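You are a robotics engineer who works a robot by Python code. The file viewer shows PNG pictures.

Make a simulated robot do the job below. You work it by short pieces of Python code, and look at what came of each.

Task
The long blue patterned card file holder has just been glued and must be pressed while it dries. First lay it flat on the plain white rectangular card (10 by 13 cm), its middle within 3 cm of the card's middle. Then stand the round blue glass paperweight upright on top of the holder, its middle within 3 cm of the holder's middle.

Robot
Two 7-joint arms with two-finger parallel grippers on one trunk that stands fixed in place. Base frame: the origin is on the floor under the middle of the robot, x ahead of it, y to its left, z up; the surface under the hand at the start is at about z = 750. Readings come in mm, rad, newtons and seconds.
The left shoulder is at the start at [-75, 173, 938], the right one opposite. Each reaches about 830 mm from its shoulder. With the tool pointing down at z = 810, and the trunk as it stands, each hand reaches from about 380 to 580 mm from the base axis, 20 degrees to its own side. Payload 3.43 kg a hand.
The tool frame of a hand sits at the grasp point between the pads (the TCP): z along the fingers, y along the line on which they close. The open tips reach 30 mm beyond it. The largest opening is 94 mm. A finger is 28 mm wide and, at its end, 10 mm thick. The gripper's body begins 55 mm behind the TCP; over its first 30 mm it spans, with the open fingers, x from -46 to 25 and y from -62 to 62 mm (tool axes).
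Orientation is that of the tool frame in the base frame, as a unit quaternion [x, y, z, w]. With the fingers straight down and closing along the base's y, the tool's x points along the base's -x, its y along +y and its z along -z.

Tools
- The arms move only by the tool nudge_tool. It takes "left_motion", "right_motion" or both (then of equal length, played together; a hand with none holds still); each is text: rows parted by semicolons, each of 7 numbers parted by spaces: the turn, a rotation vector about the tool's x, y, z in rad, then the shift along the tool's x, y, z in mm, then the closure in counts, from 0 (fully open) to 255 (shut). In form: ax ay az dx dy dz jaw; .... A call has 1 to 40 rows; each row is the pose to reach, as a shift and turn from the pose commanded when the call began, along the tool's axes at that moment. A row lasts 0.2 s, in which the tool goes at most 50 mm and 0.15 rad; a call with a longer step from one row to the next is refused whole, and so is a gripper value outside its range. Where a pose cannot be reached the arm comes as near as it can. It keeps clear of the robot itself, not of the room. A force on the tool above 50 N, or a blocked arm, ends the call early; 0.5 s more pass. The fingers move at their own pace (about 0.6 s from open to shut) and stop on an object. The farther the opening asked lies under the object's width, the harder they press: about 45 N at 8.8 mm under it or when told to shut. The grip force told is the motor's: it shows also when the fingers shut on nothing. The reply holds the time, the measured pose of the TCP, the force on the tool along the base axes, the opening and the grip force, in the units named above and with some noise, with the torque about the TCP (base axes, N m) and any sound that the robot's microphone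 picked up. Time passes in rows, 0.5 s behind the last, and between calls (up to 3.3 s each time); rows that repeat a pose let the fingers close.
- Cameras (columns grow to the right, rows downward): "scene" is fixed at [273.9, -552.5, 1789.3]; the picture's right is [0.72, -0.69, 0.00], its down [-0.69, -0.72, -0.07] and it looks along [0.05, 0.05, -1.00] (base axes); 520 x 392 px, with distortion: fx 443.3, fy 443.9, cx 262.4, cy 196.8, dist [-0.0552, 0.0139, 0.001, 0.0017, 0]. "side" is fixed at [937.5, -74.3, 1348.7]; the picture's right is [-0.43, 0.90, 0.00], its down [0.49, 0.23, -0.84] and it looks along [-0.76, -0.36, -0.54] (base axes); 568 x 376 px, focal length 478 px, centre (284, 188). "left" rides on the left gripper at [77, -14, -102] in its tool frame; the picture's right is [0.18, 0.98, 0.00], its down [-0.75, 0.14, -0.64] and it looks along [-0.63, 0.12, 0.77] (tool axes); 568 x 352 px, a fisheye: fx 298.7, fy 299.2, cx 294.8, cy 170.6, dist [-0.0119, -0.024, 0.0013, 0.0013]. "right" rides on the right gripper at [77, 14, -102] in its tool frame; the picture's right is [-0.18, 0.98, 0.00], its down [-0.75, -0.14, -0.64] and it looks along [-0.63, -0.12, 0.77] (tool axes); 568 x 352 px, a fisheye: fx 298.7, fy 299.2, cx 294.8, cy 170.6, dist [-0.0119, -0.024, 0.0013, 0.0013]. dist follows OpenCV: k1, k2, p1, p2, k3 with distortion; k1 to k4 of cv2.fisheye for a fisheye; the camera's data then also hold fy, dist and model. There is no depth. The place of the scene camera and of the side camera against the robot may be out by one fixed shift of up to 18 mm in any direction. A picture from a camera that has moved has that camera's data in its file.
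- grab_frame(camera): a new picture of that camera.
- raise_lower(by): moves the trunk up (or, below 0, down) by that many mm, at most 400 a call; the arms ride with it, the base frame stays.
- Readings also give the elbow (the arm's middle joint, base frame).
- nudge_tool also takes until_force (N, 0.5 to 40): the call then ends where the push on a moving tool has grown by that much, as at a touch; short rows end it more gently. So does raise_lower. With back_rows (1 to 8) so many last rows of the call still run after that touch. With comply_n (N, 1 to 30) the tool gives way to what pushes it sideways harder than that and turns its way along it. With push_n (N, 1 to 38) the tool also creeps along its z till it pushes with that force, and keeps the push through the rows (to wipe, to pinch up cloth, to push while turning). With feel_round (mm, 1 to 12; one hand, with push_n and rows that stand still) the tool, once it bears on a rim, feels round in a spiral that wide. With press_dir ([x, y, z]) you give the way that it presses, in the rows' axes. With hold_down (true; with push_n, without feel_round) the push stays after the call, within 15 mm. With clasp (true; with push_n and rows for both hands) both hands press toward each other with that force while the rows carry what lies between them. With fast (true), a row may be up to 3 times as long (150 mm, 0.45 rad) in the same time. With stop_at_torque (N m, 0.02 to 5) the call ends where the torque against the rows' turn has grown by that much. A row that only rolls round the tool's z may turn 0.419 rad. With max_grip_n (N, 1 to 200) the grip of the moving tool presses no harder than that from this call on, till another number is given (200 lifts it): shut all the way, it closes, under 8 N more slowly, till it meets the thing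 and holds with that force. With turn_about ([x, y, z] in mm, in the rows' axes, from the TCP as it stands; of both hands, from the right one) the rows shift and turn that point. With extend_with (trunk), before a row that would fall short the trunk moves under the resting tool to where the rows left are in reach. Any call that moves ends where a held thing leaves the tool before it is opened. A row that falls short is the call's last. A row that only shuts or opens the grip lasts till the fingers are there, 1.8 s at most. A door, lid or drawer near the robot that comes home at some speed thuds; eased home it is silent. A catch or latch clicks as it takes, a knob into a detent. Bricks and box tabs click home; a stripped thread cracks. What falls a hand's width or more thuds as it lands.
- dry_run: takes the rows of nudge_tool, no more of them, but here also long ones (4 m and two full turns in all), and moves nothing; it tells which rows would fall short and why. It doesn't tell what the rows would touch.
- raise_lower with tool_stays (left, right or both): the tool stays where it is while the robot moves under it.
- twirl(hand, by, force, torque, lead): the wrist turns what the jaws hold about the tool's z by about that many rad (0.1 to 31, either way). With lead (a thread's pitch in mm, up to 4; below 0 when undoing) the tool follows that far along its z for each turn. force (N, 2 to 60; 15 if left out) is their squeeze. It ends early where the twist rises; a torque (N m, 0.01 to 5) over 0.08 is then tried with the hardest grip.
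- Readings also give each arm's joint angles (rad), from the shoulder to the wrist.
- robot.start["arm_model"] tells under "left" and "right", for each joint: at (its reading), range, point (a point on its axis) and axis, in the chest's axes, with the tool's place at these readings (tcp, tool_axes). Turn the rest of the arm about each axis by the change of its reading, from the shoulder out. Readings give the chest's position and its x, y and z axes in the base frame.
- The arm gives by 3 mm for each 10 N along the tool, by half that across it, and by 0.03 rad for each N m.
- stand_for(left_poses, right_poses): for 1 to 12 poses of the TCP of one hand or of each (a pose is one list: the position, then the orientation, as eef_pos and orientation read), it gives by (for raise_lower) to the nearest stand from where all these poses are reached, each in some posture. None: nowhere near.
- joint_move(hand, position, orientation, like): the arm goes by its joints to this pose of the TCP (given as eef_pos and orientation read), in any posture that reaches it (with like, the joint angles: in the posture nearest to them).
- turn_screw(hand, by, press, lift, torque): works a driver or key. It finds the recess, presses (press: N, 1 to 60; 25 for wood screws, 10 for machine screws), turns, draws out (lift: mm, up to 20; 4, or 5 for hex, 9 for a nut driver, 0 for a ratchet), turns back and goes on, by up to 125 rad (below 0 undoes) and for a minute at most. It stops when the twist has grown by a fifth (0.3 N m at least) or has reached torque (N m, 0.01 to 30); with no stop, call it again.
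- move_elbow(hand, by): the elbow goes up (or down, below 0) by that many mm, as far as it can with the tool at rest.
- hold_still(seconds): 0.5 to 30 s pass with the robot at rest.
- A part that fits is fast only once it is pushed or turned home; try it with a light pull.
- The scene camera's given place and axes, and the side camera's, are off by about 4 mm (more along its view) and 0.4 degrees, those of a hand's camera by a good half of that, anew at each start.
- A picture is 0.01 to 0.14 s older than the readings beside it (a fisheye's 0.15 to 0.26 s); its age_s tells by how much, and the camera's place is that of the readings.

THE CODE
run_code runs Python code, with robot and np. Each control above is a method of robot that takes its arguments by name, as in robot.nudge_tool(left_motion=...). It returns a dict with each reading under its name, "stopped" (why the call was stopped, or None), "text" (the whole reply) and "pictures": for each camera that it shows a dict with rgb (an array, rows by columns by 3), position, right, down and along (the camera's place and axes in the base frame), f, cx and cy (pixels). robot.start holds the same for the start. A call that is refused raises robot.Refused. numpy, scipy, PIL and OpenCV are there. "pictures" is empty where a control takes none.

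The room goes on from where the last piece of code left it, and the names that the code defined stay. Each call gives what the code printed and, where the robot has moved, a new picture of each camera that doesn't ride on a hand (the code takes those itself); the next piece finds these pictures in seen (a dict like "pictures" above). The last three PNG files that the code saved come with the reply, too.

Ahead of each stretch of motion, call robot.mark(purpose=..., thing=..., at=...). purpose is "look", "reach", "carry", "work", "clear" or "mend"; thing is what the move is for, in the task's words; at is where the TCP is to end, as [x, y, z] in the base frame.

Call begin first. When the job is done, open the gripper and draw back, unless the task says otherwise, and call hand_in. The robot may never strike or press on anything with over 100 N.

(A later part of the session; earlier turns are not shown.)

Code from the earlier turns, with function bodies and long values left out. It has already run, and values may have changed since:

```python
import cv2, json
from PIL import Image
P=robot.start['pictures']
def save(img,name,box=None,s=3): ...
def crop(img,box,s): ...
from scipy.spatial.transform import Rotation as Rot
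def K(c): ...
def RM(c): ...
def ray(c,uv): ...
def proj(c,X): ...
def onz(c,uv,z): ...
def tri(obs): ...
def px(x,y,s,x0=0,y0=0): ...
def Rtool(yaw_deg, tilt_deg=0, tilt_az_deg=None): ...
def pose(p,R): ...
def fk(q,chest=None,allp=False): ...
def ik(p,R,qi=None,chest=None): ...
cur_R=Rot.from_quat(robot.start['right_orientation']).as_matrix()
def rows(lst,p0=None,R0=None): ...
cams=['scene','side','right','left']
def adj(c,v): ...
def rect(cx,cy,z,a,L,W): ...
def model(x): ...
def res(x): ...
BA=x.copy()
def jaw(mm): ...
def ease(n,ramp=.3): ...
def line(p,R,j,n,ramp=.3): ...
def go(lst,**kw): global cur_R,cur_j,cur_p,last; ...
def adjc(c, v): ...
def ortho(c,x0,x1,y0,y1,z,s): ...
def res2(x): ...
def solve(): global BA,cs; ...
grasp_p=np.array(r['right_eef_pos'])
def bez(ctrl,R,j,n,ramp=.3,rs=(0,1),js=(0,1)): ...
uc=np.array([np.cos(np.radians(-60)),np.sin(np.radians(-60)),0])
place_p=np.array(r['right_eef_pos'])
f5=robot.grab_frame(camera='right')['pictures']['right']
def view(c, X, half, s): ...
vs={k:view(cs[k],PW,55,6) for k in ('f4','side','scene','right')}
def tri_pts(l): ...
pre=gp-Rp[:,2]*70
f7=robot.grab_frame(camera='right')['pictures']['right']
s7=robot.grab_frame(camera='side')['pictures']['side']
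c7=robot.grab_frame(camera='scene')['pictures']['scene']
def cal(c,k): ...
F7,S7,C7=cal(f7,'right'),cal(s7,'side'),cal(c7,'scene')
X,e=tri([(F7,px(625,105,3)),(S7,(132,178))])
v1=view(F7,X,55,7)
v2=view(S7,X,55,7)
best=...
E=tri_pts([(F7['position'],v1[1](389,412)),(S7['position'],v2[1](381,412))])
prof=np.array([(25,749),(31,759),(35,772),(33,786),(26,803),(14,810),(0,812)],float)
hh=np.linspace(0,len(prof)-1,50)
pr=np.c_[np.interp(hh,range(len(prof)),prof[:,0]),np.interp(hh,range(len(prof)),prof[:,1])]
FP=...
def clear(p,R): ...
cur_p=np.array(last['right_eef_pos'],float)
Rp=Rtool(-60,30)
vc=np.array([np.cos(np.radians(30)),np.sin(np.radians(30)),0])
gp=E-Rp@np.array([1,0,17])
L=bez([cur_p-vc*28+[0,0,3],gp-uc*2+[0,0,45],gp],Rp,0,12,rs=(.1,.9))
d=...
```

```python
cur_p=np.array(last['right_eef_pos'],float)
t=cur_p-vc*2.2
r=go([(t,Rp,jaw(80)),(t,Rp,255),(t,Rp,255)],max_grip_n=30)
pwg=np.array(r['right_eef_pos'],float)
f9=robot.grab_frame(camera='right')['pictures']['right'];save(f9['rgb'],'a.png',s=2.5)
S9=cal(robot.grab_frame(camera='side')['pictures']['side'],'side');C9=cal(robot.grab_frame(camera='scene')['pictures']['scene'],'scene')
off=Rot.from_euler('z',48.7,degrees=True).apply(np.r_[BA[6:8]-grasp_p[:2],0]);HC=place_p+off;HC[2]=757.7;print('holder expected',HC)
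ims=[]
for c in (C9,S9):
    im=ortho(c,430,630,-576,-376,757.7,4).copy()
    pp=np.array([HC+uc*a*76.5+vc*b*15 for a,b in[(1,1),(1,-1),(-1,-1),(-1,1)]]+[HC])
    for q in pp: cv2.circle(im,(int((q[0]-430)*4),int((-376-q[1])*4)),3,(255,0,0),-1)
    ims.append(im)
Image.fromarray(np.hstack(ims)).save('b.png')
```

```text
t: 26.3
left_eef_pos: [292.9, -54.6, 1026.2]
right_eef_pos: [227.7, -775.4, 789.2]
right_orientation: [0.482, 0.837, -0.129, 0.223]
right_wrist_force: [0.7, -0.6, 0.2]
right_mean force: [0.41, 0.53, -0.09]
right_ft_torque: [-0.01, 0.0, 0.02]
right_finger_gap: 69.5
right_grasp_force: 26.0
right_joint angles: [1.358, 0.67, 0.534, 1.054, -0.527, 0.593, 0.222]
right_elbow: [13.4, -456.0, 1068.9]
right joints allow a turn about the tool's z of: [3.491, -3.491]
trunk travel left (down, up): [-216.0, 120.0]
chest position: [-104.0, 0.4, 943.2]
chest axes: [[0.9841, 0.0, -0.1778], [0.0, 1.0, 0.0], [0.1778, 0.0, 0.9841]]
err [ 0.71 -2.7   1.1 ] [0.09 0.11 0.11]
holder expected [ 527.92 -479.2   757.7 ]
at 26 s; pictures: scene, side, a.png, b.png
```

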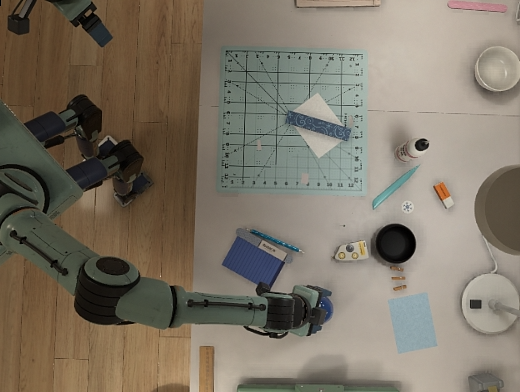

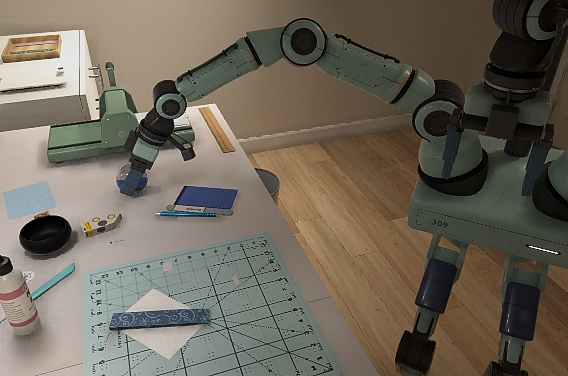

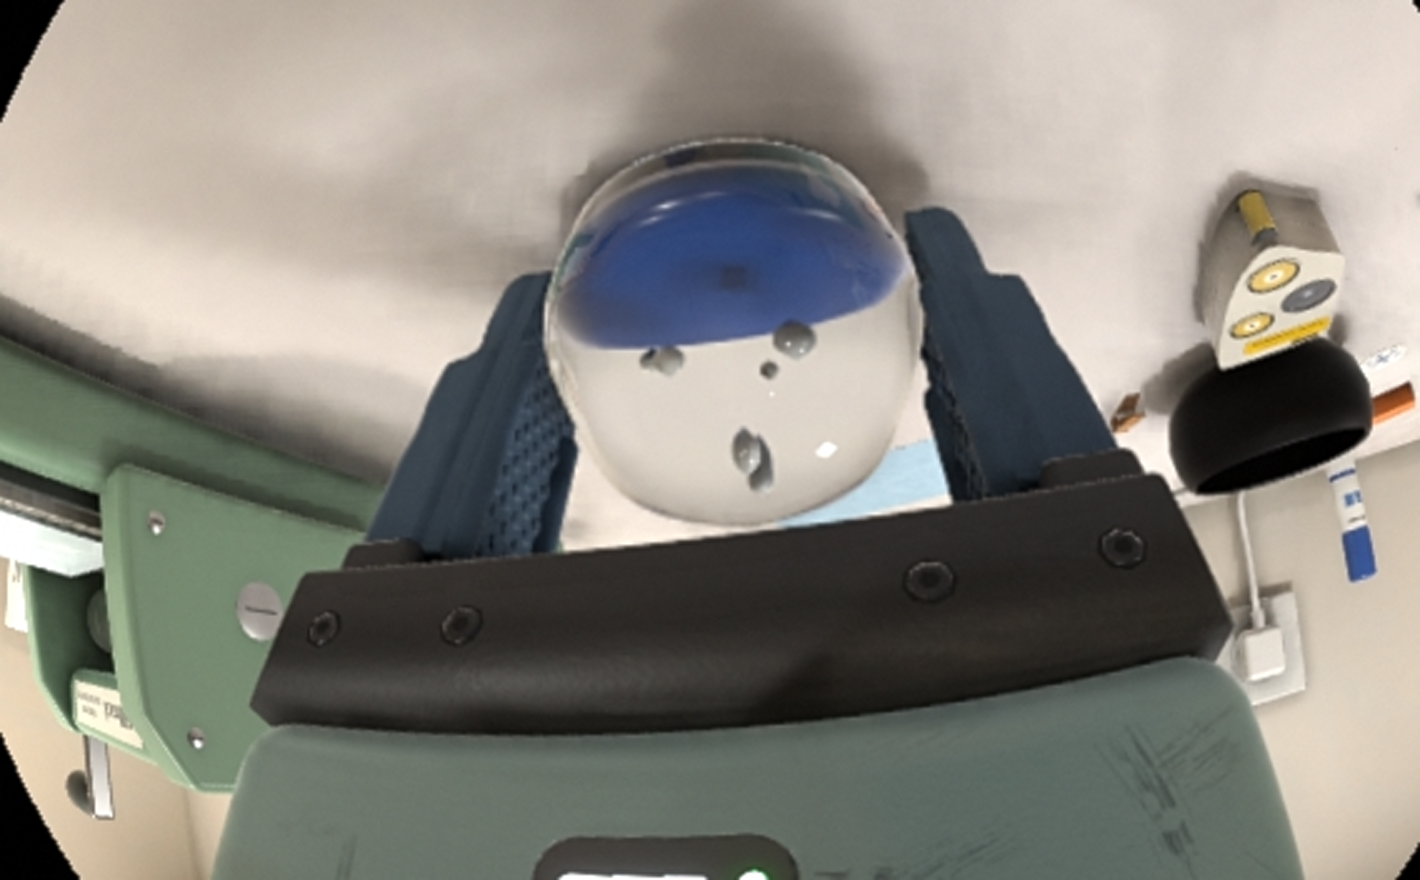

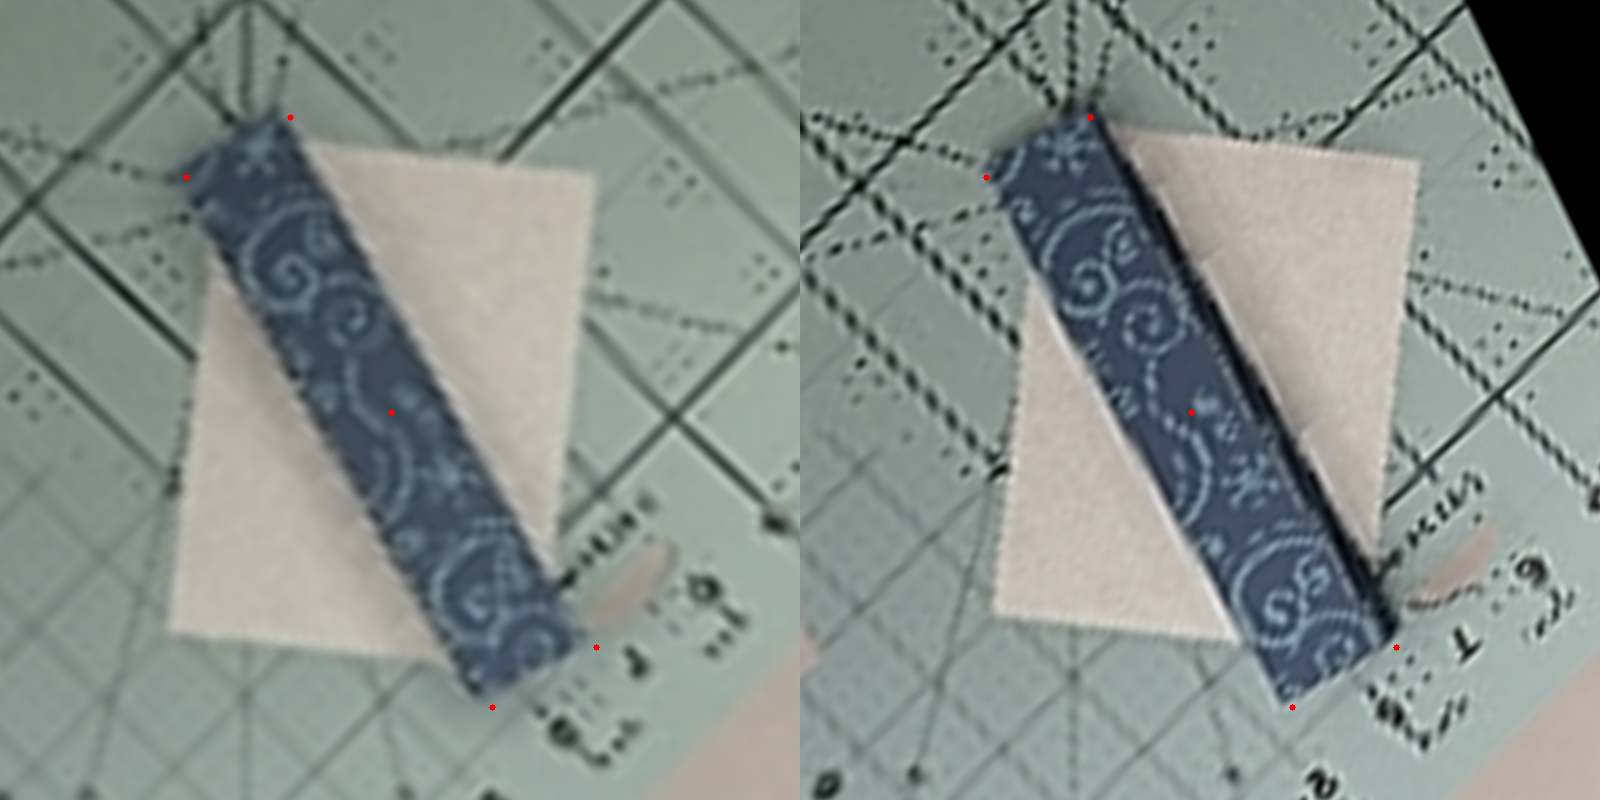

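```python
print(fk(np.array([0.382, 0.962, 0.258, 0.545, -0.775, 1.147, 0.866]))[0],fk(np.array(last['right_joint angles']))[0])
cur_p=(cur_p+pwg)/2
pp=np.array([526.5,-477.5,797.])-8*uc
ab=pp+[0,0,16]
L=bez([cur_p+[0,0,85],ab+[0,0,70],ab],Rp,255,20)
d=robot.dry_run(right_motion=rows(L+[(pp-[0,0,6],Rp,255)]));print(d['text'])
if 'every row' in d['text']:
    robot.mark(purpose='carry',thing='round blue glass paperweight',at=[float(v) for v in pp])
    go(L)
    f10=robot.grab_frame(camera='right')['pictures']['right'];save(f10['rgb'],'a.png',s=2.5)
    print(fk(np.array(last['right_joint angles']))[0])
```

```text
[ 527.08 -474.1   785.82] [ 228.74 -774.33  789.13]
every row is in reach
t: 30.7
left_eef_pos: [293.1, -54.8, 1026.2]
right_eef_pos: [522.3, -470.4, 814.6]
right_orientation: [0.482, 0.837, -0.129, 0.223]
right_wrist_force: [0.5, 0.2, -4.6]
right_ft_torque: [0.01, -0.02, -0.03]
right_finger_gap: 69.5
right_grasp_force: 25.5
right_joint angles: [0.384, 0.766, 0.258, 0.923, -1.004, 0.962, 1.14]
right_elbow: [183.6, -324.3, 1060.7]
right joints allow a turn about the tool's z of: [1.92, -4.189]
trunk travel left (down, up): [-216.0, 120.0]
chest position: [-103.7, -0.1, 942.9]
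chest axes: [[0.984, 0.0001, -0.1782], [0.0, 1.0, 0.0002], [0.1782, -0.0002, 0.984]]
err [-0.2   0.17  1.6 ] [0.09 0.11 0.11]
[ 522.47 -470.13  815.63]
at 31 s; pictures: scene, side, a.png
```

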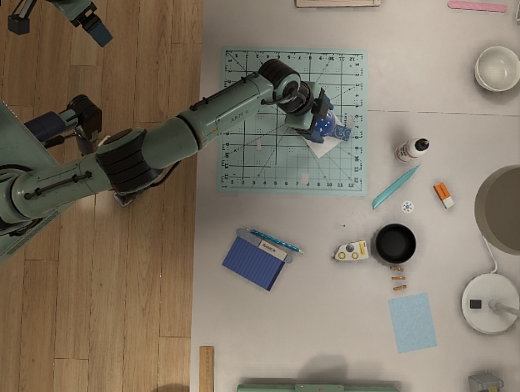

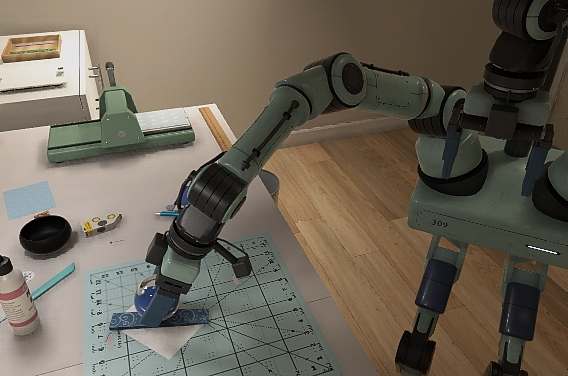

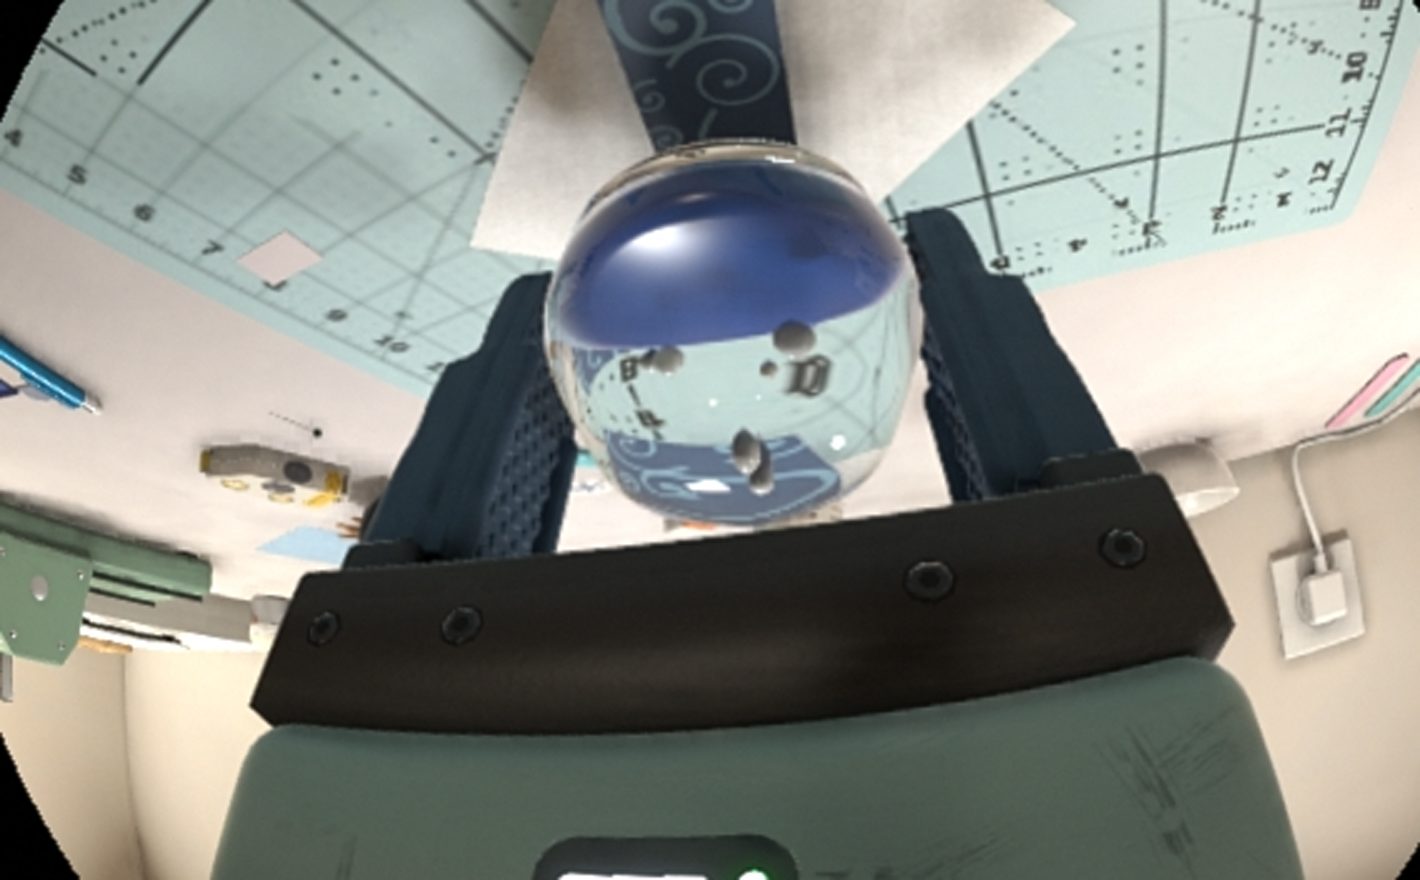

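```python
F10=cal(f10,'right');F5=cal(f5,'right')
def lat(F,pts,s): return [float((onz(F,px(x,y,s),757.7)-F['position'])@vc) for x,y in pts]
a10=lat(F10,[(598,3),(652,140),(775,3),(795,135)],2.5);a5=lat(F5,[(653,3),(760,285),(919,3),(960,260)],3)
dl=np.mean(a10)-np.mean(a5);print(a10,a5,dl)
assert abs(dl)<4
a=pp+vc*dl+[0,0,2]
L=[(cur_p+(a-cur_p)*s,Rp,255) for s in (.25,.57,.85,1)]+[(a-[0,0,k*.8],Rp,255) for k in range(1,15)]
r=go(L,until_force=4.0)
f11=robot.grab_frame(camera='right')['pictures']['right'];save(f11['rgb'],'a.png',s=2.5)
```

```text
[-26.732460472285336, -26.70763204848316, 2.669083818858493, 2.465642690737488] [-29.417813792101107, -30.242913370937398, 0.6342417633763364, 0.12827889277049306] 2.6482101239297897
t: 33.2
left_eef_pos: [293.0, -54.7, 1026.2]
right_eef_pos: [525.2, -469.9, 796.8]
right_orientation: [0.482, 0.837, -0.129, 0.223]
right_wrist_force: [-0.8, 0.2, -2.3]
right_ft_torque: [-0.02, 0.02, -0.01]
right_finger_gap: 69.5
right_grasp_force: 26.2
right_joint angles: [0.382, 0.798, 0.244, 0.916, -1.011, 0.937, 1.154]
right_elbow: [185.2, -322.2, 1048.4]
right joints allow a turn about the tool's z of: [1.92, -4.189]
trunk travel left (down, up): [-215.0, 120.0]
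chest position: [-103.8, -0.0, 942.9]
chest axes: [[0.984, 0.0, -0.1781], [0.0, 1.0, 0.0001], [0.1781, -0.0001, 0.984]]
stopped in row 10 (right hand): the force on the tool changed by as much as was asked; the commanded pose now lies on the row's line, as far along as the tool got
err [0. 0. 0.] [0. 0. 0.]
at 33 s; pictures: scene, side, a.png
```

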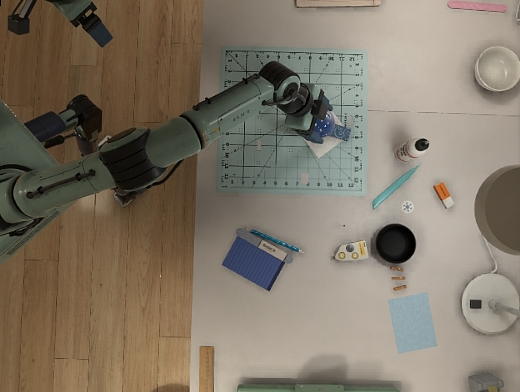

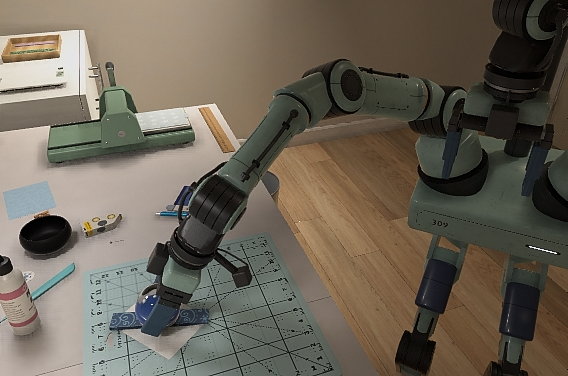

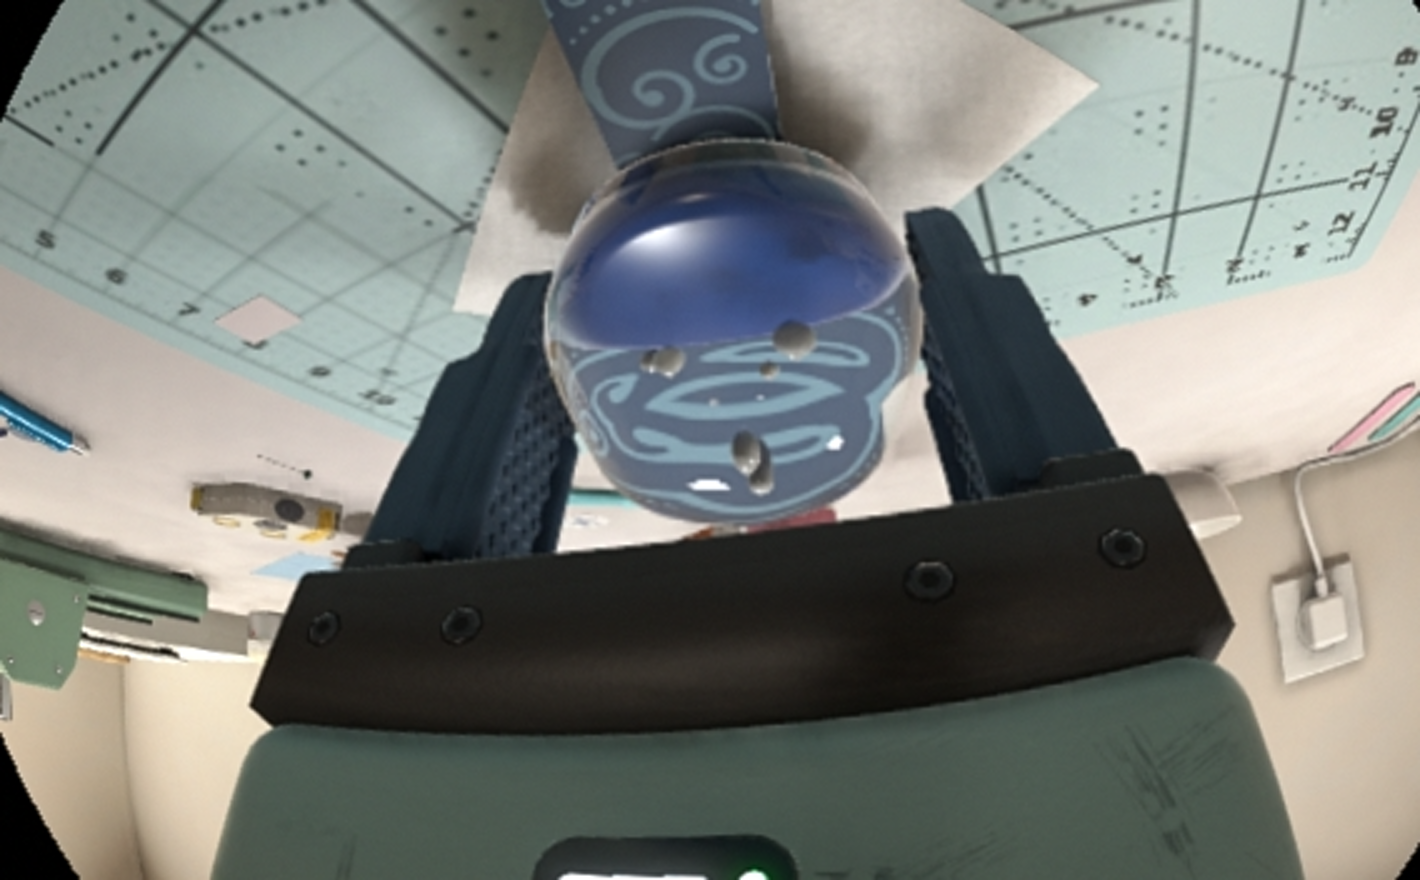

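```python
F11=cal(f11,'right');a11=lat(F11,[(543,3),(617,162),(763,3),(781,135)],2.5);print(a11,np.mean(a11)-np.mean(a5))
assert abs(np.mean(a11)-np.mean(a5))<3
end=np.array([420,-370,930.])
cur_j=0
L=bez([cur_p-Rp[:,2]*95,end],Rp,0,10)
d=robot.dry_run(right_motion=rows(L));print(d['text'])
if 'every row' in d['text']:
    robot.mark(purpose='clear',thing='round blue glass paperweight',at=[float(v) for v in end])
    go([(cur_p,cur_R,0)]*2+L)
    S=cal(robot.grab_frame(camera='side')['pictures']['side'],'side');C=cal(robot.grab_frame(camera='scene')['pictures']['scene'],'scene')
    F=cal(robot.grab_frame(camera='right')['pictures']['right'],'right');Lf=cal(robot.grab_frame(camera='left')['pictures']['left'],'left')
    X=np.array([528,-477,782.])
    V=[view(c,X,100,3.5) for c in (C,S,F,Lf)]
    Image.fromarray(np.vstack([np.hstack([V[0][0],V[1][0]]),np.hstack([V[2][0],V[3][0]])])).save('a.png')
```

```text
[-30.310536716478293, -30.30743755547457, 0.4642739953786863, -0.44999277517298225] -0.4263716362138723
every row is in reach
t: 36.5
left_eef_pos: [292.9, -54.6, 1026.2]
right_eef_pos: [418.8, -369.3, 930.5]
right_orientation: [0.485, 0.835, -0.129, 0.224]
right_wrist_force: [-0.3, 0.2, 1.4]
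right_ft_torque: [0.0, 0.01, 0.02]
right_finger_gap: 93.7
right_grasp_force: 0.0
right_joint angles: [0.234, 0.237, 0.241, 1.583, -1.007, 1.018, 1.424]
right_elbow: [82.8, -297.2, 1191.1]
right joints allow a turn about the tool's z of: [1.571, -4.363]
trunk travel left (down, up): [-215.0, 120.0]
chest position: [-103.9, 0.1, 942.9]
chest axes: [[0.984, 0.0, -0.178], [0.0, 1.0, 0.0], [0.178, 0.0, 0.984]]
err [-1.2  0.7  0.5] [ 0.08 -0.08 -0.27]
at 36 s; pictures: scene, side, a.png
```

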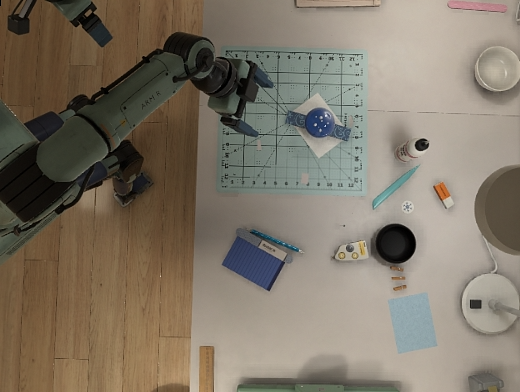

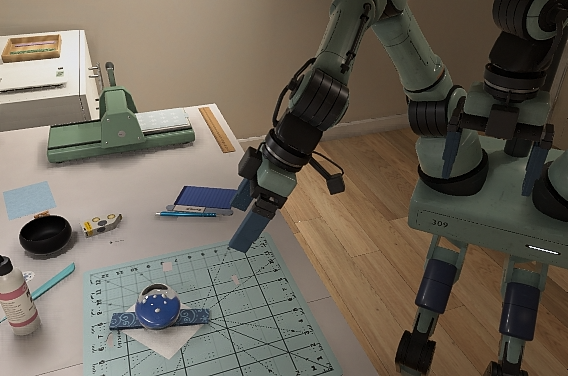

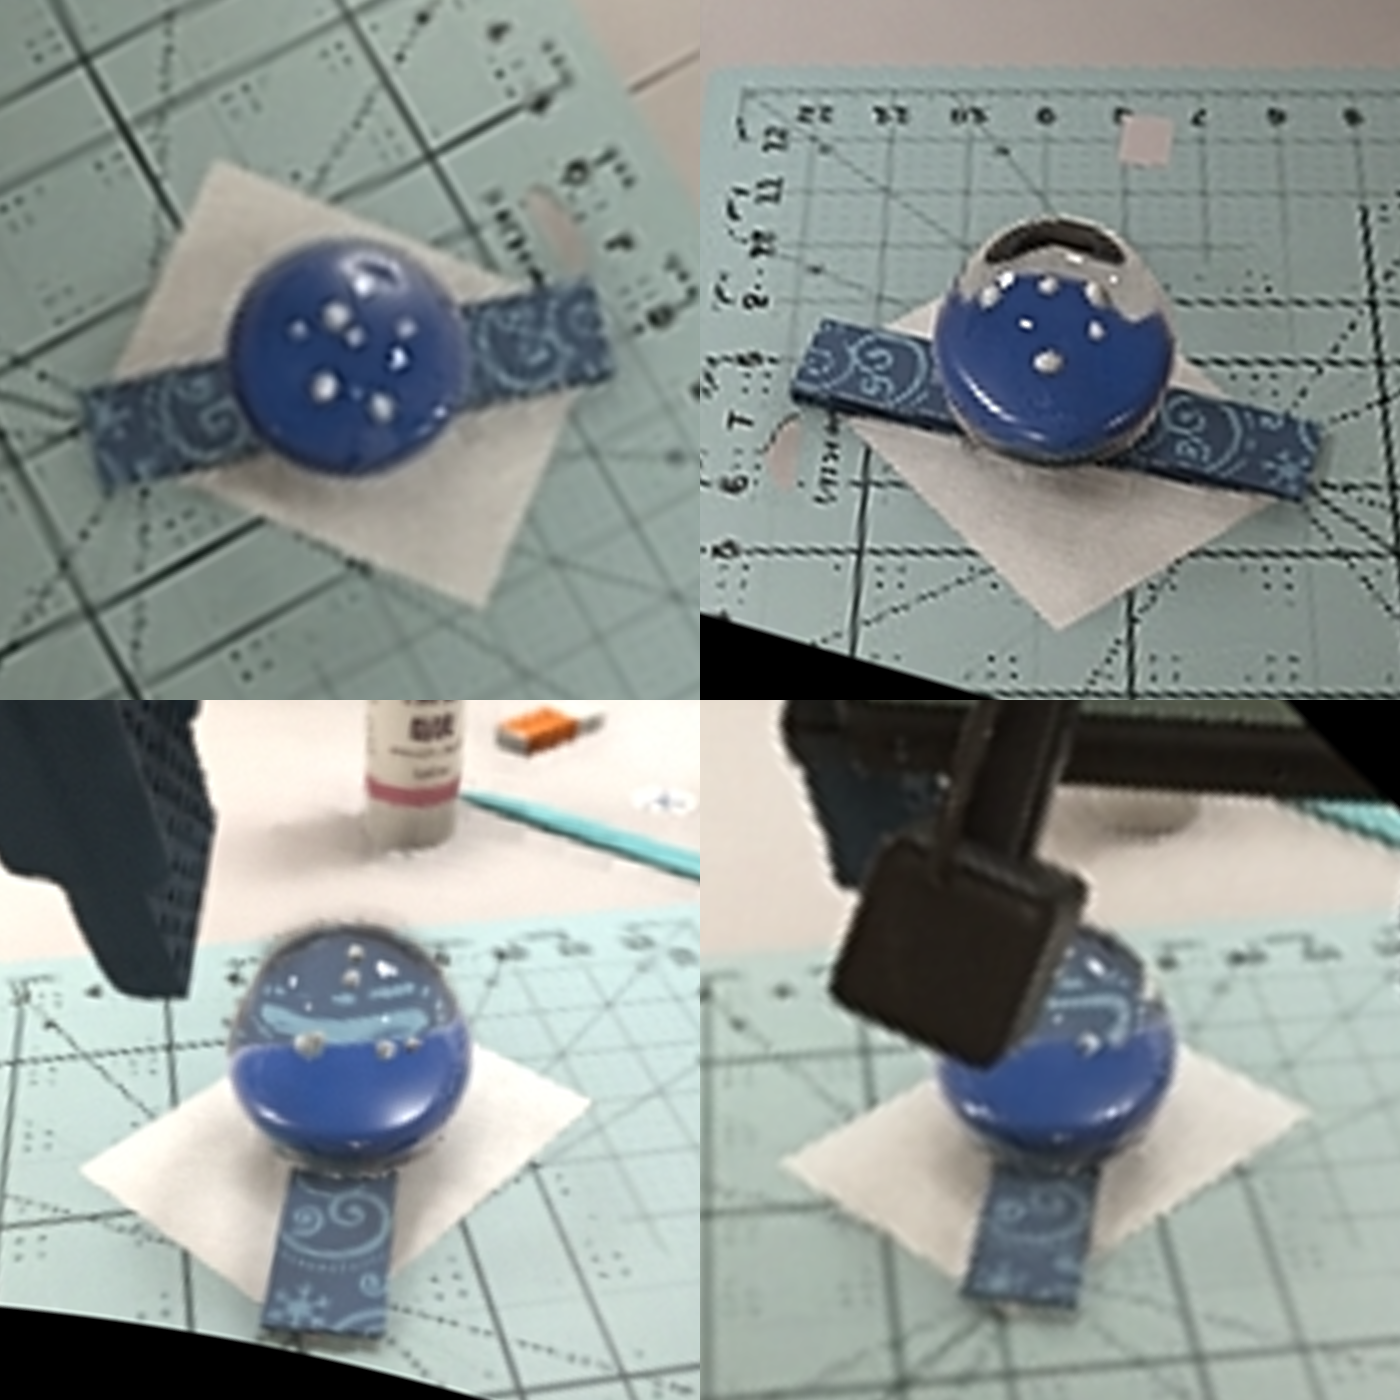

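```python
def back(x,y,z):
    p=V[0][1](x,y);o=C['position'];return o+(p-o)*(z-o[2])/(p[2]-o[2])
card=(back(214,158,751.7)+back(486,611,751.7))/2
hold=np.mean([back(x,y,757.7) for x,y in[(82,392),(104,495),(594,280),(615,378)]],axis=0)
ball=back(351,357,782)
print(card,hold,ball,np.linalg.norm((card-hold)[:2]),np.linalg.norm((ball-hold)[:2]))
dif=np.abs(cv2.GaussianBlur(C['rgb'],(3,3),0).astype(int)-cv2.GaussianBlur(P['scene']['rgb'],(3,3),0).astype(int)).clip(0,85).astype(np.uint8)*3
save(dif,'a.png',s=2)
```

```text
[ 526.71 -476.69  751.7 ] [ 523.91 -478.19  757.7 ] [ 526.1  -477.88  782.  ] 3.175447471391055 2.214132235470449
at 36 s; pictures: a.png
```

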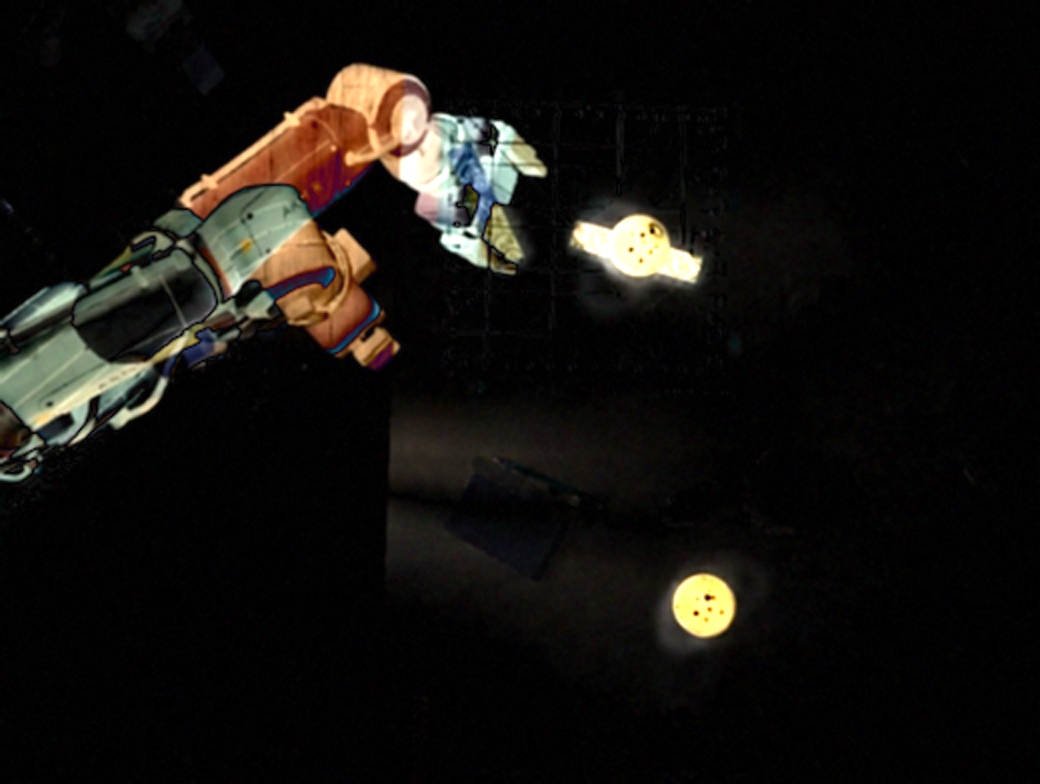

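Request:
hand_in()

```text
Handed in.
```

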